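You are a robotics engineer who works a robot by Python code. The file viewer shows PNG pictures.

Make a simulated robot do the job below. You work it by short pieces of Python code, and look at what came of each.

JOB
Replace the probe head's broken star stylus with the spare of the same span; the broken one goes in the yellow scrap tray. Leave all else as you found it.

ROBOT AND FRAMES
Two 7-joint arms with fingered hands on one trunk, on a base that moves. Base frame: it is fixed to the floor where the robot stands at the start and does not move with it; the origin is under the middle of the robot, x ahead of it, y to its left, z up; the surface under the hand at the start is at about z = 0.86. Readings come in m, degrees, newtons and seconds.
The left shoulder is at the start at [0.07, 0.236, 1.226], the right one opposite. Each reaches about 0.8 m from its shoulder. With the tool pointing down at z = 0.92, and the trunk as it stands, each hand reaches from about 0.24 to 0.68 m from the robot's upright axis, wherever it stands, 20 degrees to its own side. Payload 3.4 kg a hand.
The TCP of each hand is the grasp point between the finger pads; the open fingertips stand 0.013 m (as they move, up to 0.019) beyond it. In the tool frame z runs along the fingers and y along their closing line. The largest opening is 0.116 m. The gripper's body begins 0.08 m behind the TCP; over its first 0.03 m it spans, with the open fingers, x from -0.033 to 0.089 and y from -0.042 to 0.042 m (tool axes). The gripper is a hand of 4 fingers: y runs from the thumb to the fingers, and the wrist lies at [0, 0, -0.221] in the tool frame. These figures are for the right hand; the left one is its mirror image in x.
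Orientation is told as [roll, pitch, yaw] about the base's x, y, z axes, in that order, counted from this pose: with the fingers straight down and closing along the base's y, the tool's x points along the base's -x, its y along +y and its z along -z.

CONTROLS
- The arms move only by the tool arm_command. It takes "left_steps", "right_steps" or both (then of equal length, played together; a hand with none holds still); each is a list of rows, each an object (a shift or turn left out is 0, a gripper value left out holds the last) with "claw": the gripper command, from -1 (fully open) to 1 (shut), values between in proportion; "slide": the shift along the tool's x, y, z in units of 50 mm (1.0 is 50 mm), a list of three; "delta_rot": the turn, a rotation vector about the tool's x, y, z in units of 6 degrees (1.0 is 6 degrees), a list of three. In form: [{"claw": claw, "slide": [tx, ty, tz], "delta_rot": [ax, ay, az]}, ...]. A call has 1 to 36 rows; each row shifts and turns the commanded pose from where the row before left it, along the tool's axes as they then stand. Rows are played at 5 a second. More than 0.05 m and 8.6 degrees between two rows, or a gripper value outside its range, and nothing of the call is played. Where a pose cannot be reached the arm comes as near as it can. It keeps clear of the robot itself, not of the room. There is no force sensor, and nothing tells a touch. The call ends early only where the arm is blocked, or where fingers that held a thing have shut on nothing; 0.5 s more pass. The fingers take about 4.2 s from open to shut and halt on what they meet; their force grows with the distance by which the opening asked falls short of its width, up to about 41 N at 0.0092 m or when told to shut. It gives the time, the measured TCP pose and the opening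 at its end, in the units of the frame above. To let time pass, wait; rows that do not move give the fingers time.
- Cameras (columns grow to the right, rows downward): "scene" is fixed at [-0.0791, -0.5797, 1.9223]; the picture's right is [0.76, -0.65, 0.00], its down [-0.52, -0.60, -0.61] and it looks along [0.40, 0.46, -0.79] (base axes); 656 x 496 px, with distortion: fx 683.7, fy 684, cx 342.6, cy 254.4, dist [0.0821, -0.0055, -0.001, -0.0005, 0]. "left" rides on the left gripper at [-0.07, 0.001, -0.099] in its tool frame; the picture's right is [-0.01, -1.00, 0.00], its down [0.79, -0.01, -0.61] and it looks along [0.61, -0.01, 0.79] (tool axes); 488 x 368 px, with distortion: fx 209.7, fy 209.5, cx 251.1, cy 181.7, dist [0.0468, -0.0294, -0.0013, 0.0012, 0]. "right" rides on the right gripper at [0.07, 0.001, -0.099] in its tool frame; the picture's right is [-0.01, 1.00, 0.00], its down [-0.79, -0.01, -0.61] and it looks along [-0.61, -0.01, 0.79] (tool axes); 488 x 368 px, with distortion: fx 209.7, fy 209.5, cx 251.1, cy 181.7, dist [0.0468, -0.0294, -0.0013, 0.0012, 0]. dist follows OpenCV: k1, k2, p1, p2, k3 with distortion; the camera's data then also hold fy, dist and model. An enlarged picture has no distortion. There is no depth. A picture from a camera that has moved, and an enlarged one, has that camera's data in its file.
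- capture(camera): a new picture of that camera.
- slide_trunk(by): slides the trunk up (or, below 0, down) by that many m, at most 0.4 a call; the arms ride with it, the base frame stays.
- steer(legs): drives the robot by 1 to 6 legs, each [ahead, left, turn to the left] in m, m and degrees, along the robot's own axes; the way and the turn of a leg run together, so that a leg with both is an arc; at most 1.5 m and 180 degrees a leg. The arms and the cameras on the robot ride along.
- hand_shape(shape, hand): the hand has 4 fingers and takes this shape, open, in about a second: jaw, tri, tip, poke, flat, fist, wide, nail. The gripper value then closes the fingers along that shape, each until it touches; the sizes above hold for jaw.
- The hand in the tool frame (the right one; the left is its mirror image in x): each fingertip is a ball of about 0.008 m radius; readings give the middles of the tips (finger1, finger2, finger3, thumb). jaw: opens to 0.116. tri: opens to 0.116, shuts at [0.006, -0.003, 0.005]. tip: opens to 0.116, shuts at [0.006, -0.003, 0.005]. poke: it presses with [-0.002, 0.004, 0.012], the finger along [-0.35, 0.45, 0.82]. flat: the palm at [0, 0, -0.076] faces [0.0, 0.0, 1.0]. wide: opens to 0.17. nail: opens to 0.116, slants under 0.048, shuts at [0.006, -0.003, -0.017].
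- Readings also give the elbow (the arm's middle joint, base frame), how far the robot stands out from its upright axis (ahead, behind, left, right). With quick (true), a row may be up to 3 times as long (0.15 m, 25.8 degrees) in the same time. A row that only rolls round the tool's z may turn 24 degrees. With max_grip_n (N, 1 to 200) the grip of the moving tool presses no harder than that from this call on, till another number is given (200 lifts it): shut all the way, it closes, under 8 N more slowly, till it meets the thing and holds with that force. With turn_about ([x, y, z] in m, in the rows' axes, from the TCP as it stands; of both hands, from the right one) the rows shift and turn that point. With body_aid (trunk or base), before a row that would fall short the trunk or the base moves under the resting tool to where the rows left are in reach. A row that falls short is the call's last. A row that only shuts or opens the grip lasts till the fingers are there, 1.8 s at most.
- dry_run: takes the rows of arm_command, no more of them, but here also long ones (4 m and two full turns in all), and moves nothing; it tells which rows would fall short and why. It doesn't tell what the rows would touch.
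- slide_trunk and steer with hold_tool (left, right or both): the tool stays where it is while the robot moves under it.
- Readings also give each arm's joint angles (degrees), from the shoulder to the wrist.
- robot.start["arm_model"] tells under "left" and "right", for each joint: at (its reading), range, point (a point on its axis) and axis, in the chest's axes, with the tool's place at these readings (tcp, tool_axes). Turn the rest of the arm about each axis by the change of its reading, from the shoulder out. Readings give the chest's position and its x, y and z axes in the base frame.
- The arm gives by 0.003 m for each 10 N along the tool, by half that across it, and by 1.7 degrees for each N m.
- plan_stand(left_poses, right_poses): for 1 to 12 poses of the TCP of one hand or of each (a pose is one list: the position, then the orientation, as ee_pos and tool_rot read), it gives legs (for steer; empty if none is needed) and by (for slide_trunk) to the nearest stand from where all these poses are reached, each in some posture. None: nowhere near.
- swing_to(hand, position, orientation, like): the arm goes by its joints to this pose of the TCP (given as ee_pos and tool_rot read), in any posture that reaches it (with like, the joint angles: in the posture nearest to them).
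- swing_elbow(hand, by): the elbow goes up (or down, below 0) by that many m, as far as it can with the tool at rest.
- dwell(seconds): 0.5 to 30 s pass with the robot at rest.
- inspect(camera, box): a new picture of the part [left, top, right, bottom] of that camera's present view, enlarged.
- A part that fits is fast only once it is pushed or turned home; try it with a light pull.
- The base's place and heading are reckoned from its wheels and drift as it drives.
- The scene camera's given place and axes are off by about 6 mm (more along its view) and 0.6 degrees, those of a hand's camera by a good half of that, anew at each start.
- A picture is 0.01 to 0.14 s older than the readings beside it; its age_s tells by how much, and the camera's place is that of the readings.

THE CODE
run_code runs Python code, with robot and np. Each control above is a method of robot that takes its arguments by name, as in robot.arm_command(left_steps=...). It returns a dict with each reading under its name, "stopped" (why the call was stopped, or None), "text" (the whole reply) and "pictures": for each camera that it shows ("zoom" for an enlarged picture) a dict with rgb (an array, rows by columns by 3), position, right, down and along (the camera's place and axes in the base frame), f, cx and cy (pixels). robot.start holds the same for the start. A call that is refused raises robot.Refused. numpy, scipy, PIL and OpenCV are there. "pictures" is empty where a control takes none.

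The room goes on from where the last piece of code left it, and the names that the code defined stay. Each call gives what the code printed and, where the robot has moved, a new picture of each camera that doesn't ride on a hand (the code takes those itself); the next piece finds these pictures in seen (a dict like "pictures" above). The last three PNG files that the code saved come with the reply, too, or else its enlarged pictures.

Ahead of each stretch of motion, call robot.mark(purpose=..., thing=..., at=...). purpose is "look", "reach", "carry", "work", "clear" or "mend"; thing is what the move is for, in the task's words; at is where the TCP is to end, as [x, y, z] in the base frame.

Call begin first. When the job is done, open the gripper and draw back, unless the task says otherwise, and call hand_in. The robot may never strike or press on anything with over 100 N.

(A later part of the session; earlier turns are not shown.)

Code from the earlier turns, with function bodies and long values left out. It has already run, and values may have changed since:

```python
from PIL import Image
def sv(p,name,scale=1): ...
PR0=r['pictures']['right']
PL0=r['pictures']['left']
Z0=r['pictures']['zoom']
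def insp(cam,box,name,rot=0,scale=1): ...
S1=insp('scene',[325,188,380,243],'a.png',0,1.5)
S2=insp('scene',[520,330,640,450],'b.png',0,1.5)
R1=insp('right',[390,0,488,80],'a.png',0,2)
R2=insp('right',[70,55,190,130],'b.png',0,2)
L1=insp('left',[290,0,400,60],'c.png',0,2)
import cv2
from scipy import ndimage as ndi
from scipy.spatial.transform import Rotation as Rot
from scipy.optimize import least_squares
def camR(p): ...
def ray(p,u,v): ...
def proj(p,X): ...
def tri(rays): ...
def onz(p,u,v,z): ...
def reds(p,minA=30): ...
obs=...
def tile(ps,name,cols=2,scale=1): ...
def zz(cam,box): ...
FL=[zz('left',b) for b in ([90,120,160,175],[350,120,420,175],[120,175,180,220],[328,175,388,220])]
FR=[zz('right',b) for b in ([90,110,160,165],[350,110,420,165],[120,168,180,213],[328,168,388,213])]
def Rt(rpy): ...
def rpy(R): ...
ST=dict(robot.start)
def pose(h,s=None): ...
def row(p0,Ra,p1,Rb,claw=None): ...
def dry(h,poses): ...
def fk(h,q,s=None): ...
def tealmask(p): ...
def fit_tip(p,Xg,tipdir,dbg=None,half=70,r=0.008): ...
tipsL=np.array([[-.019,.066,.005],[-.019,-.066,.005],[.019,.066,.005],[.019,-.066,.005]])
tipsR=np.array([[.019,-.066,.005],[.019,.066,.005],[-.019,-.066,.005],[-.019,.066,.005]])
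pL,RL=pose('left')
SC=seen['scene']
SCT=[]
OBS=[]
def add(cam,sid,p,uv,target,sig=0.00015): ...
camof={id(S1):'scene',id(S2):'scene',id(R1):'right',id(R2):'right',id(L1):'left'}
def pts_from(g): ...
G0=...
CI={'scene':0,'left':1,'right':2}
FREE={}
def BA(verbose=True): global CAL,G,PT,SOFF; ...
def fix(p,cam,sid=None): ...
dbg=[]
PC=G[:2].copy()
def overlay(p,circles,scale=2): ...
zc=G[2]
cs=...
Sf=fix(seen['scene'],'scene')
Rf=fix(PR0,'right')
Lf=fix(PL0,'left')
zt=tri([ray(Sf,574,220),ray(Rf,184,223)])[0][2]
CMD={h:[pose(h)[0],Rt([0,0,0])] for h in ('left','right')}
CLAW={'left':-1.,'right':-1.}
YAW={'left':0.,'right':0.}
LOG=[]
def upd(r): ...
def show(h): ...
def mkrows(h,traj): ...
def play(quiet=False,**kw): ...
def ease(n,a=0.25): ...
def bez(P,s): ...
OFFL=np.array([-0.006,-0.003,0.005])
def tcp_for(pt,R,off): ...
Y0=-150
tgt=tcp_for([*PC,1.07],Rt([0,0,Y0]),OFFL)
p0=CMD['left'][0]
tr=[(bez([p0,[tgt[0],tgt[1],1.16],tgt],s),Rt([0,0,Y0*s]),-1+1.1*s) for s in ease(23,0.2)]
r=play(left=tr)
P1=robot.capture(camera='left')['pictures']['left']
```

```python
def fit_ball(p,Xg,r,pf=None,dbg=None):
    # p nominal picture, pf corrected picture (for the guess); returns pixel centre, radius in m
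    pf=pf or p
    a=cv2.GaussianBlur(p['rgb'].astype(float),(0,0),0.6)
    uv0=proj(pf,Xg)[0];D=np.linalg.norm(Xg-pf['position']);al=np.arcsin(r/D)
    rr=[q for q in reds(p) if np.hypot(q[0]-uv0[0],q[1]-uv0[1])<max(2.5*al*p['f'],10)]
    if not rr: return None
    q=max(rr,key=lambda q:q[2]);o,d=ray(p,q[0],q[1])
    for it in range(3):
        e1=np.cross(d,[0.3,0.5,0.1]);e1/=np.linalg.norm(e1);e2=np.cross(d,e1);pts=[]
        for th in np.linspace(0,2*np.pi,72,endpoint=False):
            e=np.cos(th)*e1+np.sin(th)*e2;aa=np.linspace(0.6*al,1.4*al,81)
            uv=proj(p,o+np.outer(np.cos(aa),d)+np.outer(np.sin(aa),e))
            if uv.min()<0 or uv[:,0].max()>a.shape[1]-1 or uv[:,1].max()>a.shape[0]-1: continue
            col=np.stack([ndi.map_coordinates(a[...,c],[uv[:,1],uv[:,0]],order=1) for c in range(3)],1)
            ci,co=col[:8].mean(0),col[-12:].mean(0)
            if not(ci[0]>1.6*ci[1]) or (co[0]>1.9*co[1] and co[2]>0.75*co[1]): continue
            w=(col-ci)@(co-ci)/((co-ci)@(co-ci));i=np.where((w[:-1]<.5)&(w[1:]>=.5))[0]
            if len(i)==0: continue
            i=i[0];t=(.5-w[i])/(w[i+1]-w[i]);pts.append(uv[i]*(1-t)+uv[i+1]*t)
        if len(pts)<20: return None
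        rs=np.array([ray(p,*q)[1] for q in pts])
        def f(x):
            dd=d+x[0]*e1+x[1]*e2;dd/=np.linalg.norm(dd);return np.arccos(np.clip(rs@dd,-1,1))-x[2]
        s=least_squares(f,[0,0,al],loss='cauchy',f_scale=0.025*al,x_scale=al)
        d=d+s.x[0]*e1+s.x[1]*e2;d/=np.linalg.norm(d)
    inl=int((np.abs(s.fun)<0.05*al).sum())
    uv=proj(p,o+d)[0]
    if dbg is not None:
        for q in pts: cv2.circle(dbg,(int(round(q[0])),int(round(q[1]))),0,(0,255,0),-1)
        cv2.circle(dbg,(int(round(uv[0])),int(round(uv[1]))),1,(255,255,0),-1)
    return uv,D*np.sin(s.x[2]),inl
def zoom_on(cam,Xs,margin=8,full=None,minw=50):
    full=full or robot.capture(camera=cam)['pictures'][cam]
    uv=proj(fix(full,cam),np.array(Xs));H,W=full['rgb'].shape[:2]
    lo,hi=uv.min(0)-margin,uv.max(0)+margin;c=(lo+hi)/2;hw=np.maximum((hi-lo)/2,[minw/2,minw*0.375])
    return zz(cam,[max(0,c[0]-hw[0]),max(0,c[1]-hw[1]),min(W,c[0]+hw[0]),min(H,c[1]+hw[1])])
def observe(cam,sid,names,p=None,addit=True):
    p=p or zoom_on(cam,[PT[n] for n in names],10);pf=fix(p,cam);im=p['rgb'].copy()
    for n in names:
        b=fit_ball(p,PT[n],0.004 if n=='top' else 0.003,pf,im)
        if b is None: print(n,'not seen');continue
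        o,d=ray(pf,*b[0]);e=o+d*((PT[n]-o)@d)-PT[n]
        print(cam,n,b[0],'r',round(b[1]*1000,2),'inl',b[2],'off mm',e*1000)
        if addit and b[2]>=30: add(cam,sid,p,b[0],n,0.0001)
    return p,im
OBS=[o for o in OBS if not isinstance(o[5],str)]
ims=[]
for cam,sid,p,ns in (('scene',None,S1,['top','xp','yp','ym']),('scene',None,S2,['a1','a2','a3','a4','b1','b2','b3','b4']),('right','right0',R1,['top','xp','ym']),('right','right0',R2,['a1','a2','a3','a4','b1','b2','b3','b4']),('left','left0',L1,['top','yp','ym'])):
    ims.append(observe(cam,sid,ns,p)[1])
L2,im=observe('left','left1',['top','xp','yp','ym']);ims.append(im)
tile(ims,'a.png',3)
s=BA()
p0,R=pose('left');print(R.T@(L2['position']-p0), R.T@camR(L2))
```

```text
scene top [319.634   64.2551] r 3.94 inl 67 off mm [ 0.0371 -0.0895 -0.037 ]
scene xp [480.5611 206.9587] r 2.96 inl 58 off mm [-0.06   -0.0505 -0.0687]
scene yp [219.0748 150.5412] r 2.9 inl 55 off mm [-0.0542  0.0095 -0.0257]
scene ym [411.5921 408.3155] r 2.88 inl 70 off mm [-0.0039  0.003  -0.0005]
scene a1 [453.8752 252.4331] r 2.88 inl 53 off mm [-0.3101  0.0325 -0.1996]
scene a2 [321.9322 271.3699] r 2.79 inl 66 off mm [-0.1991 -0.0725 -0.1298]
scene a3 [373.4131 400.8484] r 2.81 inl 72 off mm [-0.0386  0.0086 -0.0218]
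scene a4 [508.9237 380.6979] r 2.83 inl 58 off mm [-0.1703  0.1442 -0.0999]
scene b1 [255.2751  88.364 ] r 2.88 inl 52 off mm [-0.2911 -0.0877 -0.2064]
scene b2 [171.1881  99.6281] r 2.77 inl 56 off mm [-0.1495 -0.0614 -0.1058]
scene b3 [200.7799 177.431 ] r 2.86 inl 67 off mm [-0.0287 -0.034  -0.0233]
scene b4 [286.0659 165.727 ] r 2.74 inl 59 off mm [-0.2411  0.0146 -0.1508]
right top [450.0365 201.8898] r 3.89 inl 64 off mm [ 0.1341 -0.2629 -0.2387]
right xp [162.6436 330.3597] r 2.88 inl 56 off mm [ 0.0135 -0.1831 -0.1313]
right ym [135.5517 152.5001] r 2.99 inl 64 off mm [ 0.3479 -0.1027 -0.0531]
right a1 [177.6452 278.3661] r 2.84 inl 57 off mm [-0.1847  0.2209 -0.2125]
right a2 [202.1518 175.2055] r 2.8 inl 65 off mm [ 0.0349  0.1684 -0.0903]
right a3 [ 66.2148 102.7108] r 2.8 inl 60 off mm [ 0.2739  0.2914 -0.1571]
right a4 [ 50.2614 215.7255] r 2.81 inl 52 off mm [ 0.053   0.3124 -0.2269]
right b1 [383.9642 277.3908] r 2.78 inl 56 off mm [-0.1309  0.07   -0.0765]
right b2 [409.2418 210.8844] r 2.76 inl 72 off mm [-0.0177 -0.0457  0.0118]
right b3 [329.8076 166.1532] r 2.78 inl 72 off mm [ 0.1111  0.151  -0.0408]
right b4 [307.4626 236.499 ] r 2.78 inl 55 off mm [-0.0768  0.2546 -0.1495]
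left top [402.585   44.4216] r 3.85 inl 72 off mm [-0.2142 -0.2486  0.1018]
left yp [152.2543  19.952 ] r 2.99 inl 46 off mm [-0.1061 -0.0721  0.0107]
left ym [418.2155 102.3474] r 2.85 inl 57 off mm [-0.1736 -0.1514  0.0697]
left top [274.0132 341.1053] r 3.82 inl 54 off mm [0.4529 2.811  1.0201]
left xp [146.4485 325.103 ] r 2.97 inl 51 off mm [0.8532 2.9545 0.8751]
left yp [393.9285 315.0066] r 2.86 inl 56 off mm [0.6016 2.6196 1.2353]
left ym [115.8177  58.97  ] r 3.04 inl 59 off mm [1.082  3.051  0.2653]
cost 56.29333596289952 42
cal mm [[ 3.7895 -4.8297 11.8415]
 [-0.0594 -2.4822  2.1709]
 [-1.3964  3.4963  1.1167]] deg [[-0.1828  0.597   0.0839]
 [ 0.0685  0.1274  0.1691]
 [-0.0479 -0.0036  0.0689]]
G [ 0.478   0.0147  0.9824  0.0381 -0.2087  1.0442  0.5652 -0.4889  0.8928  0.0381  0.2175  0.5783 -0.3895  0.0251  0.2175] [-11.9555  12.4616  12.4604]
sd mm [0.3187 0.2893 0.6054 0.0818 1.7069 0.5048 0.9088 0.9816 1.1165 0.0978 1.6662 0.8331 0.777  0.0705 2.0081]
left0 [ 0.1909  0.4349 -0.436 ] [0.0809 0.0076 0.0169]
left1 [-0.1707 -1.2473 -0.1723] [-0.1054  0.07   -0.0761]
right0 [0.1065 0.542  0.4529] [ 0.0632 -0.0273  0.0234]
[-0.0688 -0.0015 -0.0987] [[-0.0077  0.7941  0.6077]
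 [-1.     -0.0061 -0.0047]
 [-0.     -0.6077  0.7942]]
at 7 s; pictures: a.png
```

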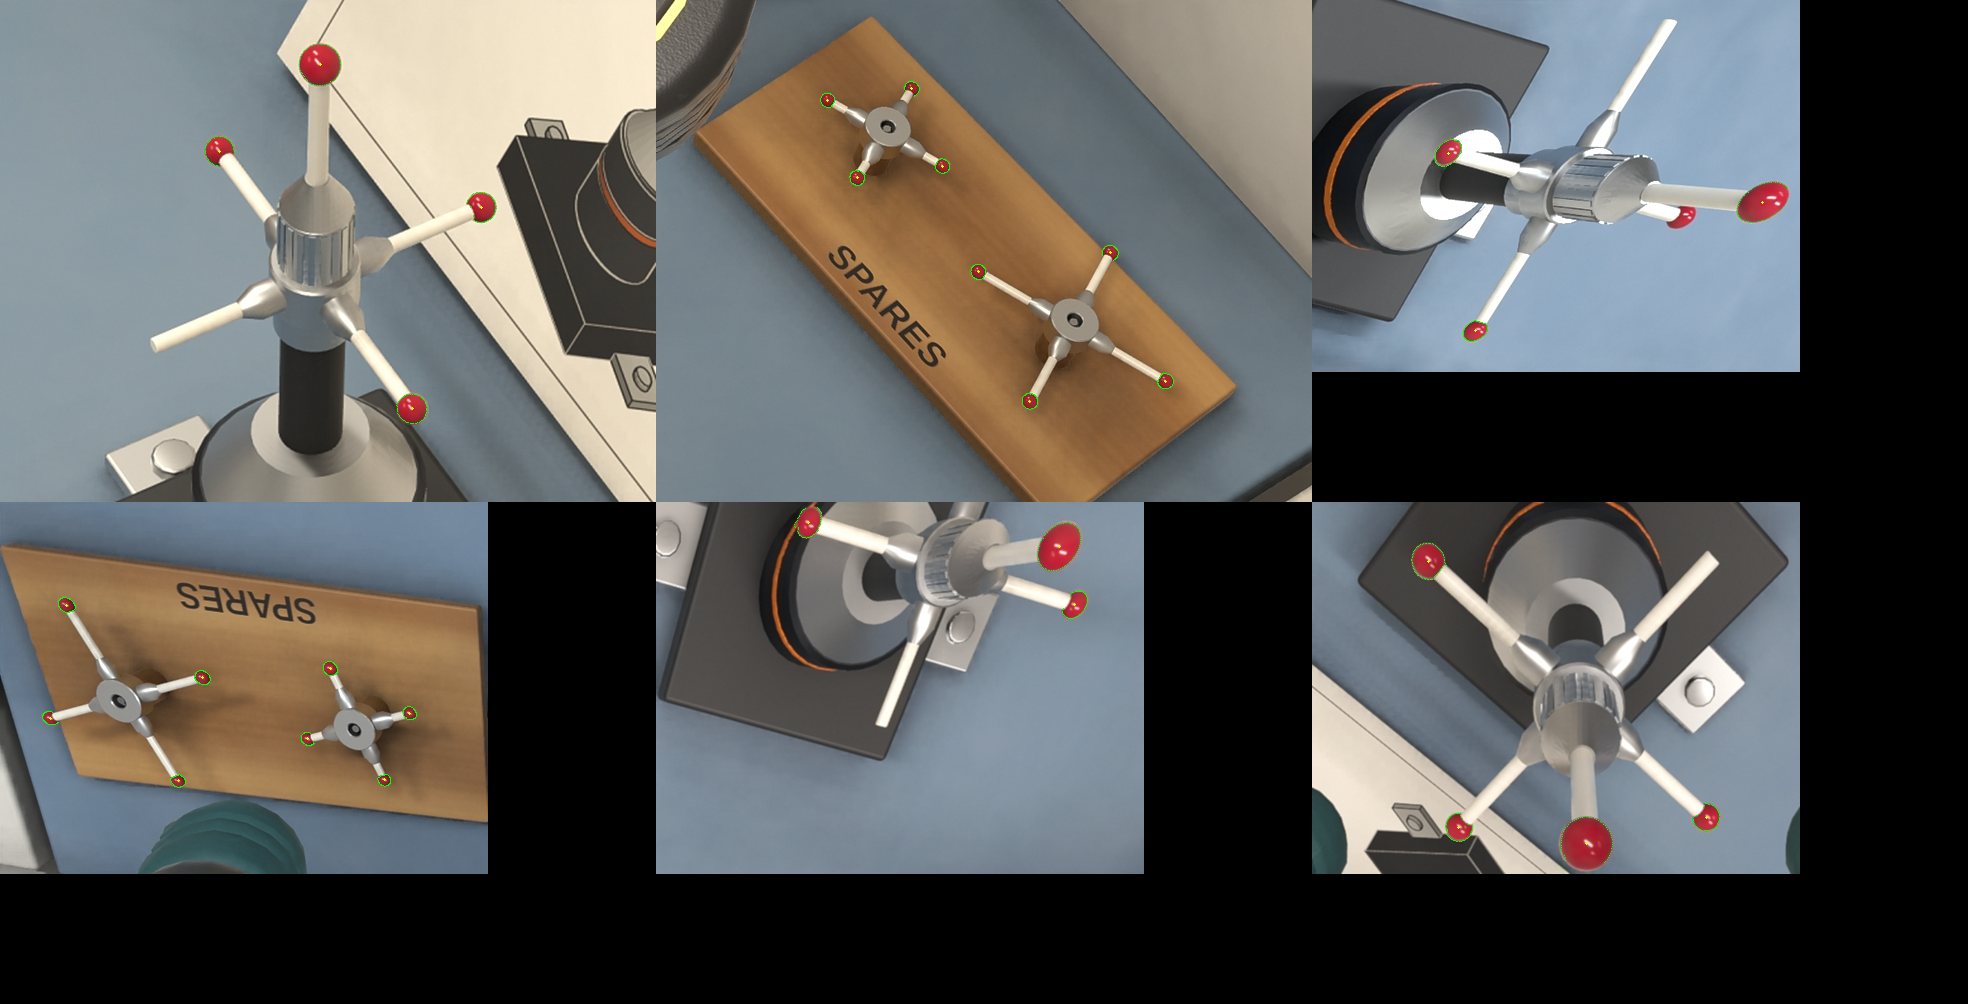

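```python
r=robot.capture(camera='left');print(r['text'],r.keys());P1b=r['pictures']['left']
print(P1['position'],P1b['position'],L2['position'])
Q=robot.capture(camera='right')['pictures']['right'];print(Q['position'],PR0['position'],np.degrees(Rot.from_matrix(camR(Q)@camR(PR0).T).as_rotvec()))
R1b=zz('right',[390,0,488,80]);observe('right','right1',['top','xp','ym'],R1b,False)
print(robot.dry_run(left_steps=[{'slide':[0,0,0]}])['text'])
def scene_tips(h,idx=(0,1,2,3),cam='scene'):
    p0,R=pose(h);full=robot.capture(camera=cam)['pictures'][cam]
    Xs=[p0+R@np.array(ST[h+'_fingertips'][i]) for i in idx]
    p=zoom_on(cam,Xs,12,full);pf=fix(p,cam)
    cs=[]
    for Xg in Xs:
        d=Xg-pf['position'];d/=np.linalg.norm(d);e1=np.cross(d,[0,0,1]);e1/=np.linalg.norm(e1)
        cs.append((Xg,0.008,(255,0,0),np.array([e1,np.cross(d,e1),d]).T))
    return p,overlay(pf,cs)
p,im=scene_tips('left');Image.fromarray(im).save('a.png')
print([pose('left')[0]+pose('left')[1]@np.array(t) for t in ST['left_fingertips']])
```

```text
taken dict_keys(['stopped', 'text', 'taken', 'pictures'])
[ 0.4244 -0.0206  1.174 ] [ 0.4244 -0.0206  1.174 ] [ 0.4244 -0.0206  1.174 ]
[ 0.4553 -0.2169  1.2885] [ 0.4557 -0.2175  1.2885] [0.0971 0.0666 0.0136]
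right top [452.1109 202.7249] r 3.88 inl 63 off mm [-0.7814  0.267   0.195 ]
right xp [164.1049 331.2751] r 2.89 inl 60 off mm [-0.8737  0.3593  0.1053]
right ym [136.9691 153.5305] r 2.99 inl 64 off mm [-0.667   0.4196  0.2448]
every row is in reach
left fingertips at the last pose, as now bent (base frame): [[0.484, -0.025, 1.071], [0.517, -0.006, 1.071], [0.483, 0.053, 1.071], [0.45, 0.034, 1.071]]
[array([ 0.4846, -0.0259,  1.0716]), array([ 0.5177, -0.0074,  1.0711]), array([0.4833, 0.0514, 1.0715]), array([0.4505, 0.032 , 1.0711])]
at 7 s; pictures: scene, a.png
```

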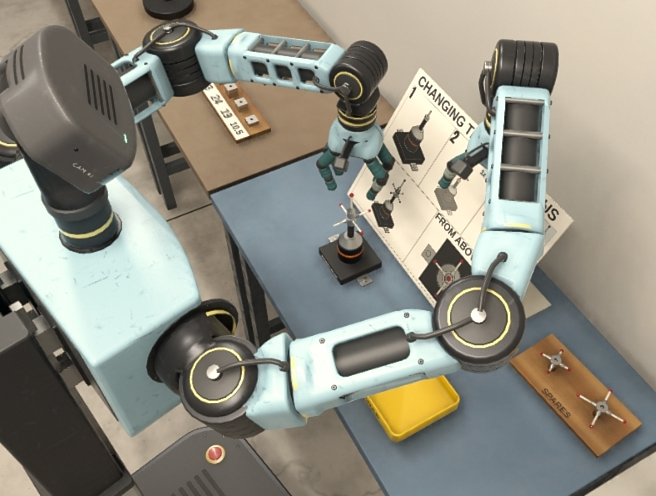

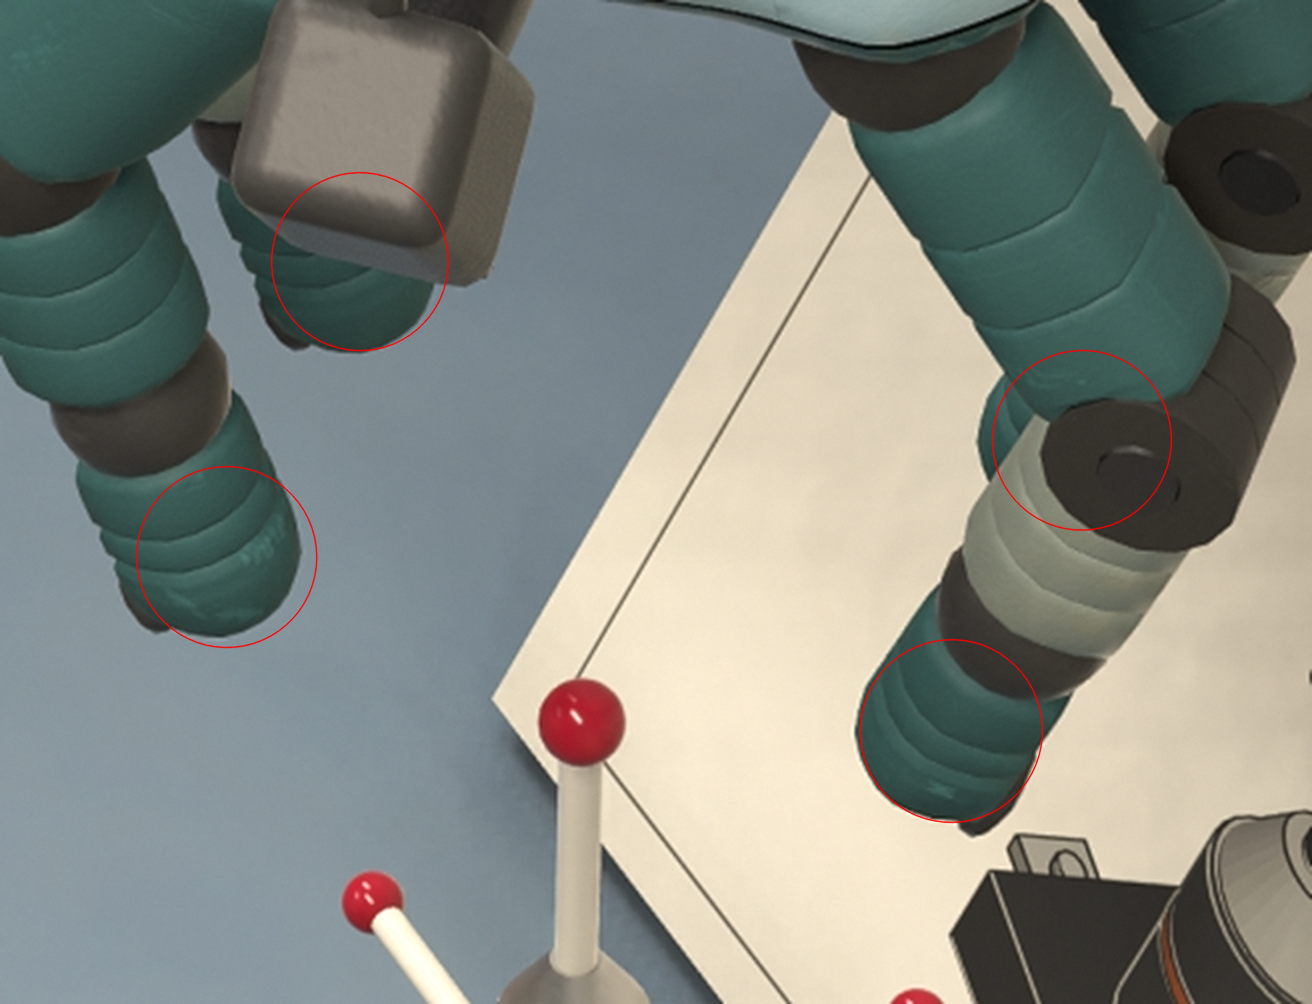

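```python
BOFF=np.zeros(3)
def BA(verbose=True):
    global CAL,G,PT,SOFF,BOFF
    sids=sorted({o[1] for o in OBS if o[1]});ns=len(sids);fn=sorted(FREE)
    def unpack(x): return x[:18].reshape(3,6),x[18:33],x[33:36],x[36:36+6*ns].reshape(ns,6),x[36+6*ns:].reshape(-1,3)
    def f(x):
        cal,g,b,so,fr=unpack(x);P=pts_from(g);P.update(dict(zip(fn,fr)));res=[]
        Rc=Rot.from_rotvec(cal[:,3:]).as_matrix();Rs=Rot.from_rotvec(so[:,3:]).as_matrix()
        for cam,sid,o,R,d,t,sig in OBS:
            c=cal[CI[cam]];o2=o+R@c[:3]+(b if cam!='scene' else 0);R2_=R@Rc[CI[cam]]
            if sid: j=sids.index(sid);o2=o2+so[j,:3];R2_=Rs[j]@R2_
            Xt=P[t] if isinstance(t,str) else t
            res.append(np.cross(Xt-o2,R2_@d)/sig)
        res+= [b/[0.002,0.002,0.0003],cal[0,:3]/[0.005,0.005,0.01],cal[0,3:]/np.radians(0.5),cal[1:,:3].ravel()/0.003,cal[1:,3:].ravel()/np.radians(0.3),so[:,:3].ravel()/0.0004,so[:,3:].ravel()/np.radians(0.08)]
        return np.concatenate(res)
    x0=np.concatenate([np.zeros(18),G0,np.zeros(3+6*ns)]+[FREE[k] for k in fn])
    s=least_squares(f,x0,x_scale=0.001)
    CAL,G,BOFF,so,fr=unpack(s.x);PT=pts_from(G);PT.update(dict(zip(fn,fr)));SOFF=dict(zip(sids,so))
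    sd=np.sqrt(np.diag(np.linalg.inv(s.jac.T@s.jac)))
    if verbose:
        print('cost',2*s.cost,len(OBS),'b',BOFF*1000);print('cal mm',CAL[:,:3].ravel()*1000,'deg',np.degrees(CAL[:,3:]).ravel())
        print('G',G,np.degrees(G[[4,10,14]]));print('sd mm',sd[18:33]*1000)
        for k in fn: print(k,PT[k])
        for k in sids: print(k,SOFF[k][:3]*1000,np.degrees(SOFF[k][3:]))
    return s
def fix(p,cam,sid=None):
    c=CAL[CI[cam]];R=camR(p);q=dict(p);o=np.array(p['position'])+R@c[:3]+(BOFF if cam!='scene' else 0);R=R@Rot.from_rotvec(c[3:]).as_matrix()
    if sid in SOFF: o=o+SOFF[sid][:3];R=Rot.from_rotvec(SOFF[sid][3:]).as_matrix()@R
    q['position']=o;q['right'],q['down'],q['along']=R.T;return q
s=BA();PC=G[:2].copy()
def mount(h):
    p0,R=pose(h,robot.start);pf=fix(FL[0] if h=='left' else FR[0],h)
    return R.T@(pf['position']-p0),R.T@camR(pf)
def intool(p,h):
    m,Rm=mount(h);q=dict(p);q['position']=m;q['right'],q['down'],q['along']=Rm.T;return q
def tcp_from_cam(p,h,sid=None):
    m,Rm=mount(h);pf=fix(p,h,sid);R=camR(pf)@Rm.T;return pf['position']-R@m,R
t,R=tcp_from_cam(L2,'left','left1');print('tcp by camera',t,rpy(R))
```

```text
cost 32.548832060655165 42 b [-0.6593 -1.4243 -0.0196]
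cal mm [ 3.9043 -4.4754 10.2648 -1.1516 -2.9101  1.8468 -0.149   3.9568  1.4394] deg [-0.2023  0.6131  0.0912  0.0621  0.093   0.2212 -0.0706  0.0286  0.0489]
G [ 0.4777  0.0136  0.9825  0.0382 -0.209   1.0443  0.5653 -0.4903  0.8922  0.0382  0.2175  0.5784 -0.3908  0.0251  0.2175] [-11.9755  12.4635  12.4636]
sd mm [0.3786 0.3641 0.6055 0.0819 1.708  0.5046 0.9262 1.028  1.1225 0.0988 1.6732 0.8547 0.8225 0.0711 2.0117]
left0 [ 0.175   0.1202 -0.3063] [0.0209 0.0047 0.0262]
left1 [-0.0493 -0.0532  0.0244] [-0.0085  0.0434 -0.0253]
right0 [-0.0524  0.0235  0.4408] [ 0.0089 -0.0163  0.0017]
tcp by camera [0.4842 0.0134 1.0749] [  -0.0215   -0.2142 -149.6784]
at 7 s; pictures: none, as the robot has not moved
```

```python
OFFL=np.array([-0.019,0,0.0042]);Y1=-147;ZG=0.9992
def cl(op): return 1-2*op/0.116
AX=np.array([PC[0],PC[1]+0.0003])
tgt=tcp_for([*AX,ZG],Rt([0,0,Y1]),OFFL)
robot.mark(purpose='reach',thing='centre stylus that clamps the broken star',at=[float(x) for x in tgt])
p0=CMD['left'][0]
tr=[(bez([p0,[tgt[0],tgt[1],1.06],[tgt[0],tgt[1],1.03],tgt],s),Rt([0,0,Y0+(Y1-Y0)*s]),0.1+(cl(0.027)-0.1)*s) for s in ease(8,0.35)]
r=play(left=tr);YAW['left']=Y1
P2=robot.capture(camera='left')['pictures']['left'];sv(P2,'a.png',2)
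L3,im=observe('left','left2',['top','xp','yp','ym'],addit=False)
t,R=tcp_from_cam(L3,'left');print('tcp by camera',t,rpy(R),'pinch',t+R@OFFL)
a=zoom_on('scene',[PT[n] for n in ('top','xp','yp','ym','xm')],8);b=zz('right',[390,0,488,80])
tile([im,a,b],'b.png',3)
```

```text
t 7.6 stopped None left pos [0.4869 0.0197 1.0686] rot [0.0, -0.2, -149.1] open 0.0424
  cmd [0.4937 0.0242 1.0034] [   0.    0. -147.] err mm [-6.7564 -4.5467 65.2   ]
  tips [[-0.0193, 0.0292, 0.0056], [0.0191, 0.0298, 0.0053], [0.0195, -0.0295, 0.0053], [-0.0181, -0.0297, 0.0046]]
  q [94.3, 16.3, -83.8, 82.8, -86.8, 97.6, -172.2] chest [0.0041, -0.0016, 1.226]
left top [256.0991 329.7747] r 3.83 inl 68 off mm [ 0.4212 -0.4975  0.0457]
left xp [133.4716 317.4165] r 2.9 inl 39 off mm [ 0.3565 -0.3893  0.1212]
left yp [382.9745 310.0378] r 2.87 inl 57 off mm [ 0.4711 -0.4558 -0.022 ]
left ym [100.4686  44.3815] r 3.02 inl 59 off mm [ 0.6325 -0.3118  0.1586]
tcp by camera [0.4883 0.0192 1.0679] [  -0.031    -0.1786 -149.0652] pinch [0.472  0.0094 1.0637]
at 8 s; pictures: scene, a.png, b.png
```

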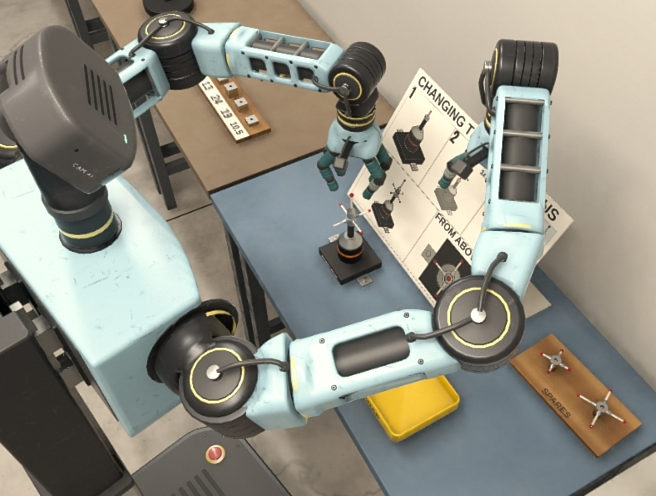

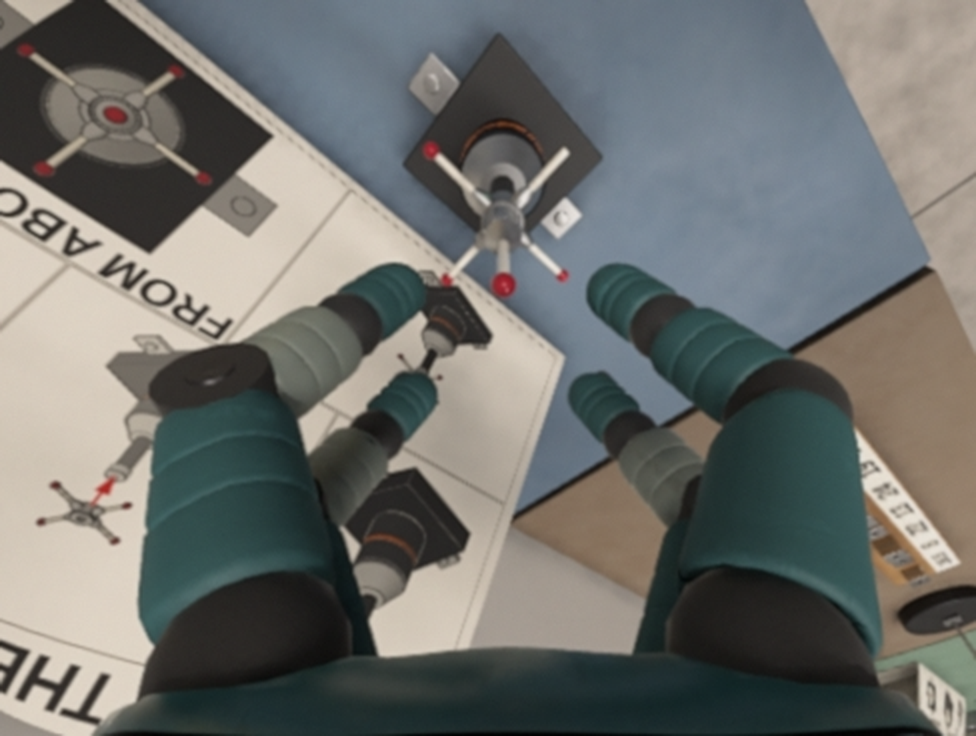

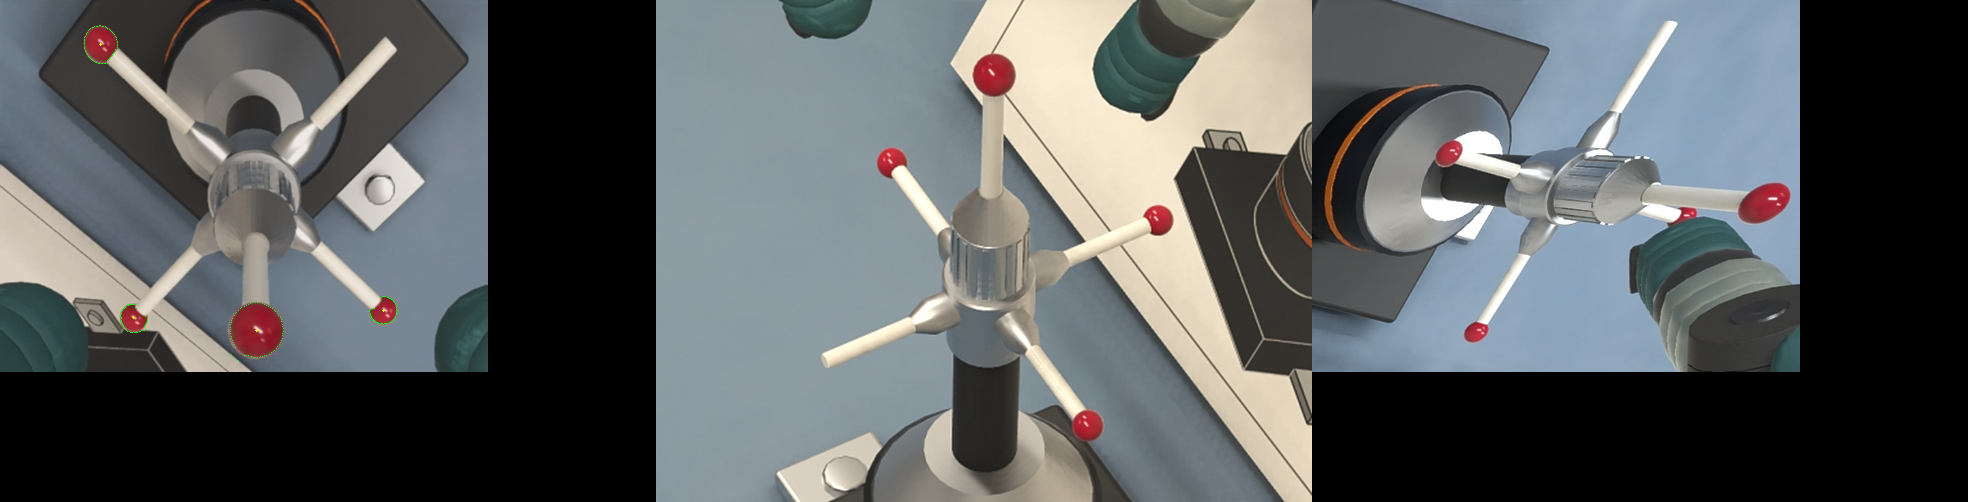

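```python
print(r['text'])
def ik(h,p,R,q0,w=None):
    q0=np.array(q0,float)
    def f(q):
        a,b,_=fk(h,q);return np.concatenate([(a-p)*1000,np.degrees(Rot.from_matrix(b@R.T).as_rotvec())*3,(q-q0)*0.01])
    return least_squares(f,q0).x
q=ST['left_joint angles'];a,b,_=fk('left',q);print(a,rpy(b));dp=a-np.array(ST['left_ee_pos'])
for y in (-147,-135,-90,0,90,180,200):
    R=Rt([0,0,y]);q=ik('left',tcp_for([*AX,ZG],R,OFFL)+dp,R,q);print(y,q)
```

```text
t: 7.6
left_ee_pos: [0.4869, 0.0197, 1.0686]
left_tool_rot: [0.0, -0.2, -149.1]
left_opening: 0.0424
left_shape: tri
left_fingertips: [[-0.0193, 0.0292, 0.0056], [0.0191, 0.0298, 0.0053], [0.0195, -0.0295, 0.0053], [-0.0181, -0.0297, 0.0046]]
left_joint angles: [94.3, 16.3, -83.8, 82.8, -86.8, 97.6, -172.2]
left_elbow: [0.3405, 0.2879, 1.2472]
left hand out of reach, approached as far as the arm can: row 3 (row 3: joint 7 at its end (1 is at the shoulder); short by 0.011 m and 0.0 degrees)
right_ee_pos: [0.5267, -0.2192, 1.1892]
right_tool_rot: [0.1, 0.0, 0.0]
right_opening: 0.1159
right_shape: jaw
right_fingertips: [[0.0195, 0.0657, 0.005], [-0.0187, 0.0654, 0.0046], [-0.0196, -0.0656, 0.0057], [0.0184, -0.0652, 0.0046]]
right_joint angles: [106.5, 37.8, -80.5, 76.3, -81.3, 111.9, 131.3]
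right_elbow: [0.2932, -0.3795, 1.2981]
left joints allow a turn about the tool's z of: [0.0, -340.0]
trunk travel left (down, up): [-0.733, 0.207]
robot x, y, heading: [0.0023, 0.0013, -0.3]
stands out: [0.576, 0.263, 0.349, 0.452]
chest position: [0.0041, -0.0016, 1.226]
chest axes: [[1.0, 0.0, -0.0034], [0.0, 1.0, 0.0007], [0.0034, -0.0007, 1.0]]
[0.4842 0.0181 1.0709] [   0.2101   -0.0462 -149.1499]
-147 [  88.591    17.0469  -87.9682   82.8407  -91.5541   91.3994 -171.2435]
-135 [  88.5005   17.9003  -87.8721   84.0557  -91.6079   91.4714 -158.8864]
-90 [  88.0958   20.3122  -87.4651   88.7687  -91.8432   91.7962 -111.607 ]
0 [ 87.1041  18.3162 -86.4331  91.2073 -92.7148  92.6736 -17.2537]
90 [ 86.1323  12.8405 -84.9841  82.8236 -94.2862  93.6043  69.6866]
180 [ 84.4436  14.3906 -82.4836  80.281  -96.3779  95.0667 155.2574]
200 [ 83.893   15.6978 -81.8272  81.6641 -96.8063  95.5178 175.2215]
at 8 s; pictures: none, as the robot has not moved
```

```python
def play(quiet=False,check=True,**kw):
    args={};ends={}
    for h in ('left','right'):
        if h in kw:
            tr=kw.pop(h);rows,p,R=mkrows(h,tr);args[h+'_steps']=rows;ends[h]=(p,R,[c for _,_,c in tr if c is not None])
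    if check:
        d=robot.dry_run(**args)
        if 'every row is in reach' not in d['text']: raise RuntimeError(d['text'])
    r=robot.arm_command(**args,**kw);upd(r)
    odd=[l for l in r['text'].split('\n') if not l.startswith(('t:','left_','right_','trunk travel','robot x','stands out','chest ','left joints allow','right joints allow'))]
    for h,(p,R,c_) in ends.items():
        CMD[h]=[p,R]
        if c_: CLAW[h]=c_[-1]
        LOG.append((h,p.copy(),R.copy(),dict(ST)))
        if not quiet or r['stopped'] or odd: show(h)
    if odd: print('NOTE:',odd)
    if r['stopped'] or 'out of reach' in r['text']: raise RuntimeError(r['text'])
    return r
observe('left','left2',['top','xp','yp','ym'],L3)
CMD['left']=[np.array([0.4877,0.0198,1.0682]),Rt([0,0,-149.08])]
Y1=-132
tgt=tcp_for([*AX,ZG],Rt([0,0,Y1]),OFFL)
robot.mark(purpose='reach',thing='centre stylus that clamps the broken star',at=[float(x) for x in tgt])
g0=CMD['left'][0]+CMD['left'][1]@OFFL
tr=[]
for s in ease(8,0.3):
    R=Rt([0,0,-149.08+(Y1+149.08)*min(1,s*1.5)])
    tr.append((tcp_for(bez([g0,[*AX,1.05],[*AX,1.03],[*AX,ZG]],s),R,OFFL),R,cl(0.042)+(cl(0.027)-cl(0.042))*s))
r=play(left=tr);YAW['left']=Y1
P2=robot.capture(camera='left')['pictures']['left'];sv(P2,'a.png',2)
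L4,im=observe('left','left3',['top','xp','yp','ym'],addit=False)
t,R=tcp_from_cam(L4,'left');print('tcp by camera',t,rpy(R),'pinch',t+R@OFFL)
a=zoom_on('scene',[PT[n] for n in ('top','xp','yp','ym','xm')],8);b=zz('right',[390,0,488,80])
tile([im,a,b],'b.png',3)
```

```text
left top [256.0991 329.7747] r 3.83 inl 68 off mm [ 0.4212 -0.4975  0.0457]
left xp [133.4716 317.4165] r 2.9 inl 39 off mm [ 0.3565 -0.3893  0.1212]
left yp [382.9745 310.0378] r 2.87 inl 57 off mm [ 0.4711 -0.4558 -0.022 ]
left ym [100.4686  44.3815] r 3.02 inl 59 off mm [ 0.6325 -0.3118  0.1586]
t 9.7 stopped None left pos [0.4899 0.028  1.003 ] rot [-0.2, -0.3, -132.0] open 0.0273
  cmd [0.4904 0.028  1.0034] [   0.    0. -132.] err mm [-0.5352 -0.0183 -0.4   ]
  tips [[-0.0192, 0.0211, 0.0041], [0.0191, 0.0213, 0.0034], [0.0187, -0.0211, 0.0038], [-0.0191, -0.0222, 0.0053]]
  q [88.4, 18.3, -87.9, 84.8, -91.5, 91.4, -155.5] chest [0.0041, -0.0015, 1.226]
left top [276.0665 349.6048] r 3.93 inl 50 off mm [0.057  0.0138 0.0461]
xp not seen
left yp [339.4687 281.6556] r 2.84 inl 54 off mm [-0.0155 -0.0242 -0.0217]
left ym [182.1226  23.7789] r 3.02 inl 59 off mm [0.0927 0.0004 0.0211]
tcp by camera [0.4897 0.0278 1.0027] [  -0.2074   -0.3046 -131.8524] pinch [0.477  0.0136 0.9986]
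at 10 s; pictures: scene, a.png, b.png
```

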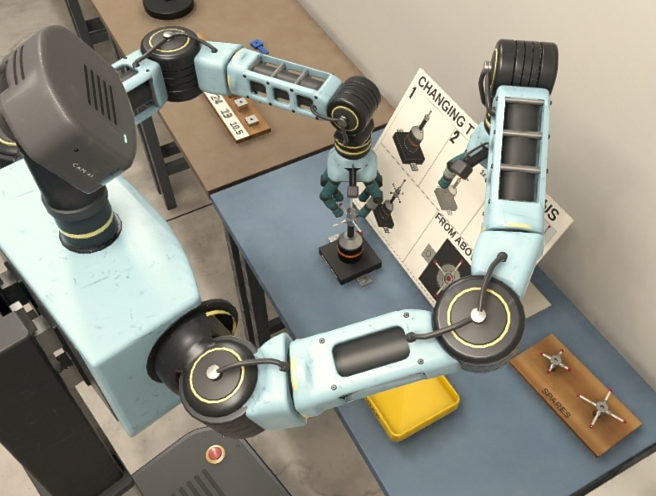

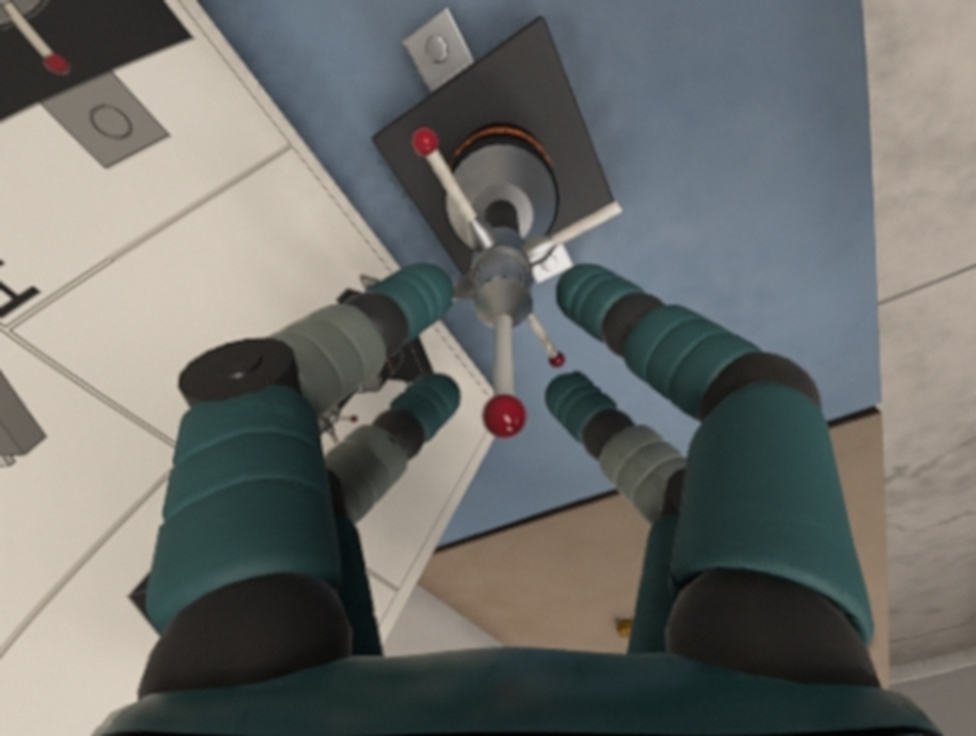

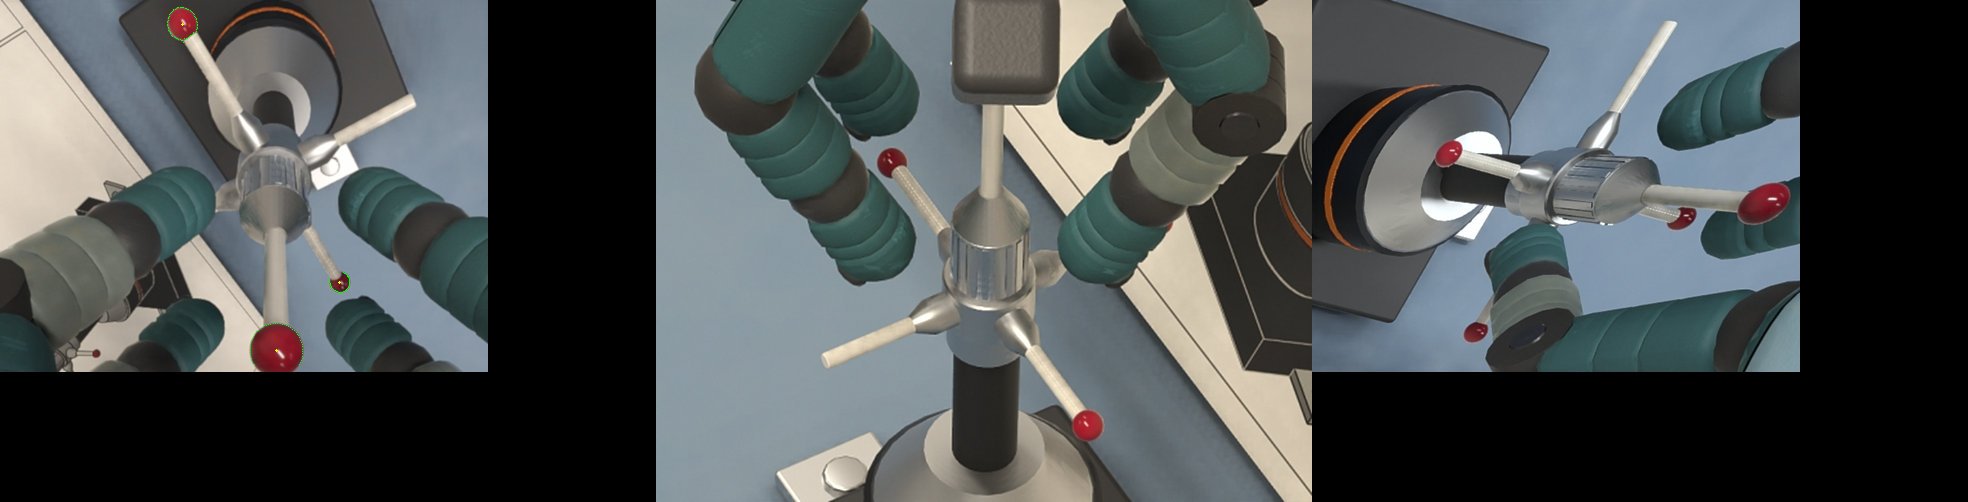

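```python
observe('left','left3',['top','yp','ym'],L4)
s=BA();PC=G[:2].copy()
AX=np.array([PC[0]+0.0004,PC[1]+0.0003]);ZG=1.0000
R=Rt([0,0,Y1]);tgt=tcp_for([*AX,ZG],R,OFFL)
r=play(left=[(tgt,R,cl(0.021)),(tgt,R,1.0)],max_grip_n=25)
P2=robot.capture(camera='left')['pictures']['left'];sv(P2,'a.png',2)
L5,im=observe('left','left4',['top','xp','yp','ym'],addit=False)
t,R=tcp_from_cam(L5,'left');print('tcp by camera',t,rpy(R),'pinch',t+R@OFFL)
a=zoom_on('scene',[PT[n] for n in ('top','xp','yp','ym','xm')],8);b=zz('right',[390,0,488,80]);observe('right','',['top','ym'],b,False)
tile([im,a,b],'b.png',3)
```

```text
left top [276.0665 349.6048] r 3.93 inl 50 off mm [0.057  0.0138 0.0461]
left yp [339.4687 281.6556] r 2.84 inl 54 off mm [-0.0155 -0.0242 -0.0217]
left ym [182.1226  23.7789] r 3.02 inl 59 off mm [0.0927 0.0004 0.0211]
cost 36.751218411742464 49 b [-0.758  -1.3352 -0.0197]
cal mm [ 4.0257 -4.6815 10.2014 -1.0168 -2.9834  1.7561 -0.2481  4.0362  1.5167] deg [-0.215   0.6071  0.0875  0.0624  0.0754  0.2371 -0.0694  0.0325  0.0441]
G [ 0.4777  0.0136  0.9824  0.0382 -0.2087  1.0442  0.5653 -0.4904  0.8921  0.0382  0.2177  0.5785 -0.3908  0.0251  0.2177] [-11.9588  12.4719  12.4718]
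sd mm [0.3607 0.3571 0.4797 0.0747 1.6251 0.3997 0.9027 0.9528 1.0537 0.0935 1.6491 0.8303 0.7647 0.0681 1.9914]
left0 [ 0.167   0.1255 -0.3499] [0.0252 0.0065 0.0408]
left1 [ 0.1432 -0.1568 -0.0467] [-0.0176  0.035  -0.0148]
left2 [-0.3146  0.2215  0.2616] [ 0.0072  0.0285 -0.016 ]
left3 [ 0.1397 -0.1026 -0.0949] [ 0.0116 -0.0137 -0.0176]
right0 [-0.0408  0.0143  0.4142] [ 0.0072 -0.0156  0.0035]
t 12.6 stopped None left pos [0.4901 0.0278 1.0023] rot [-0.2, -0.2, -132.0] open 0.0099
  cmd [0.4908 0.028  1.0042] [   0.    0. -132.] err mm [-0.7185 -0.2082 -1.9   ]
  tips [[-0.0187, 0.0119, 0.0033], [0.0193, 0.0047, 0.0043], [0.0189, -0.0051, 0.0042], [-0.0182, -0.0114, 0.0018]]
  q [88.4, 18.3, -87.9, 84.8, -91.5, 91.4, -155.5] chest [0.0044, -0.0016, 1.226]
left top [277.4668 348.6816] r 3.93 inl 45 off mm [-0.0131  0.2031  0.141 ]
xp not seen
left yp [339.0099 281.8952] r 2.84 inl 51 off mm [0.1931 0.1194 0.1495]
left ym [184.7465  23.3578] r 3.04 inl 59 off mm [-0.2585  0.2118 -0.053 ]
tcp by camera [0.4901 0.028  1.0027] [  -0.1858   -0.2544 -131.8156] pinch [0.4774 0.0139 0.9986]
right top [451.836  202.8966] r 3.96 inl 54 off mm [-0.5616  0.8034  0.7221]
right ym [137.3868 152.0721] r 3.0 inl 62 off mm [-0.7272  1.1533  0.7122]
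at 13 s; pictures: scene, a.png, b.png
```

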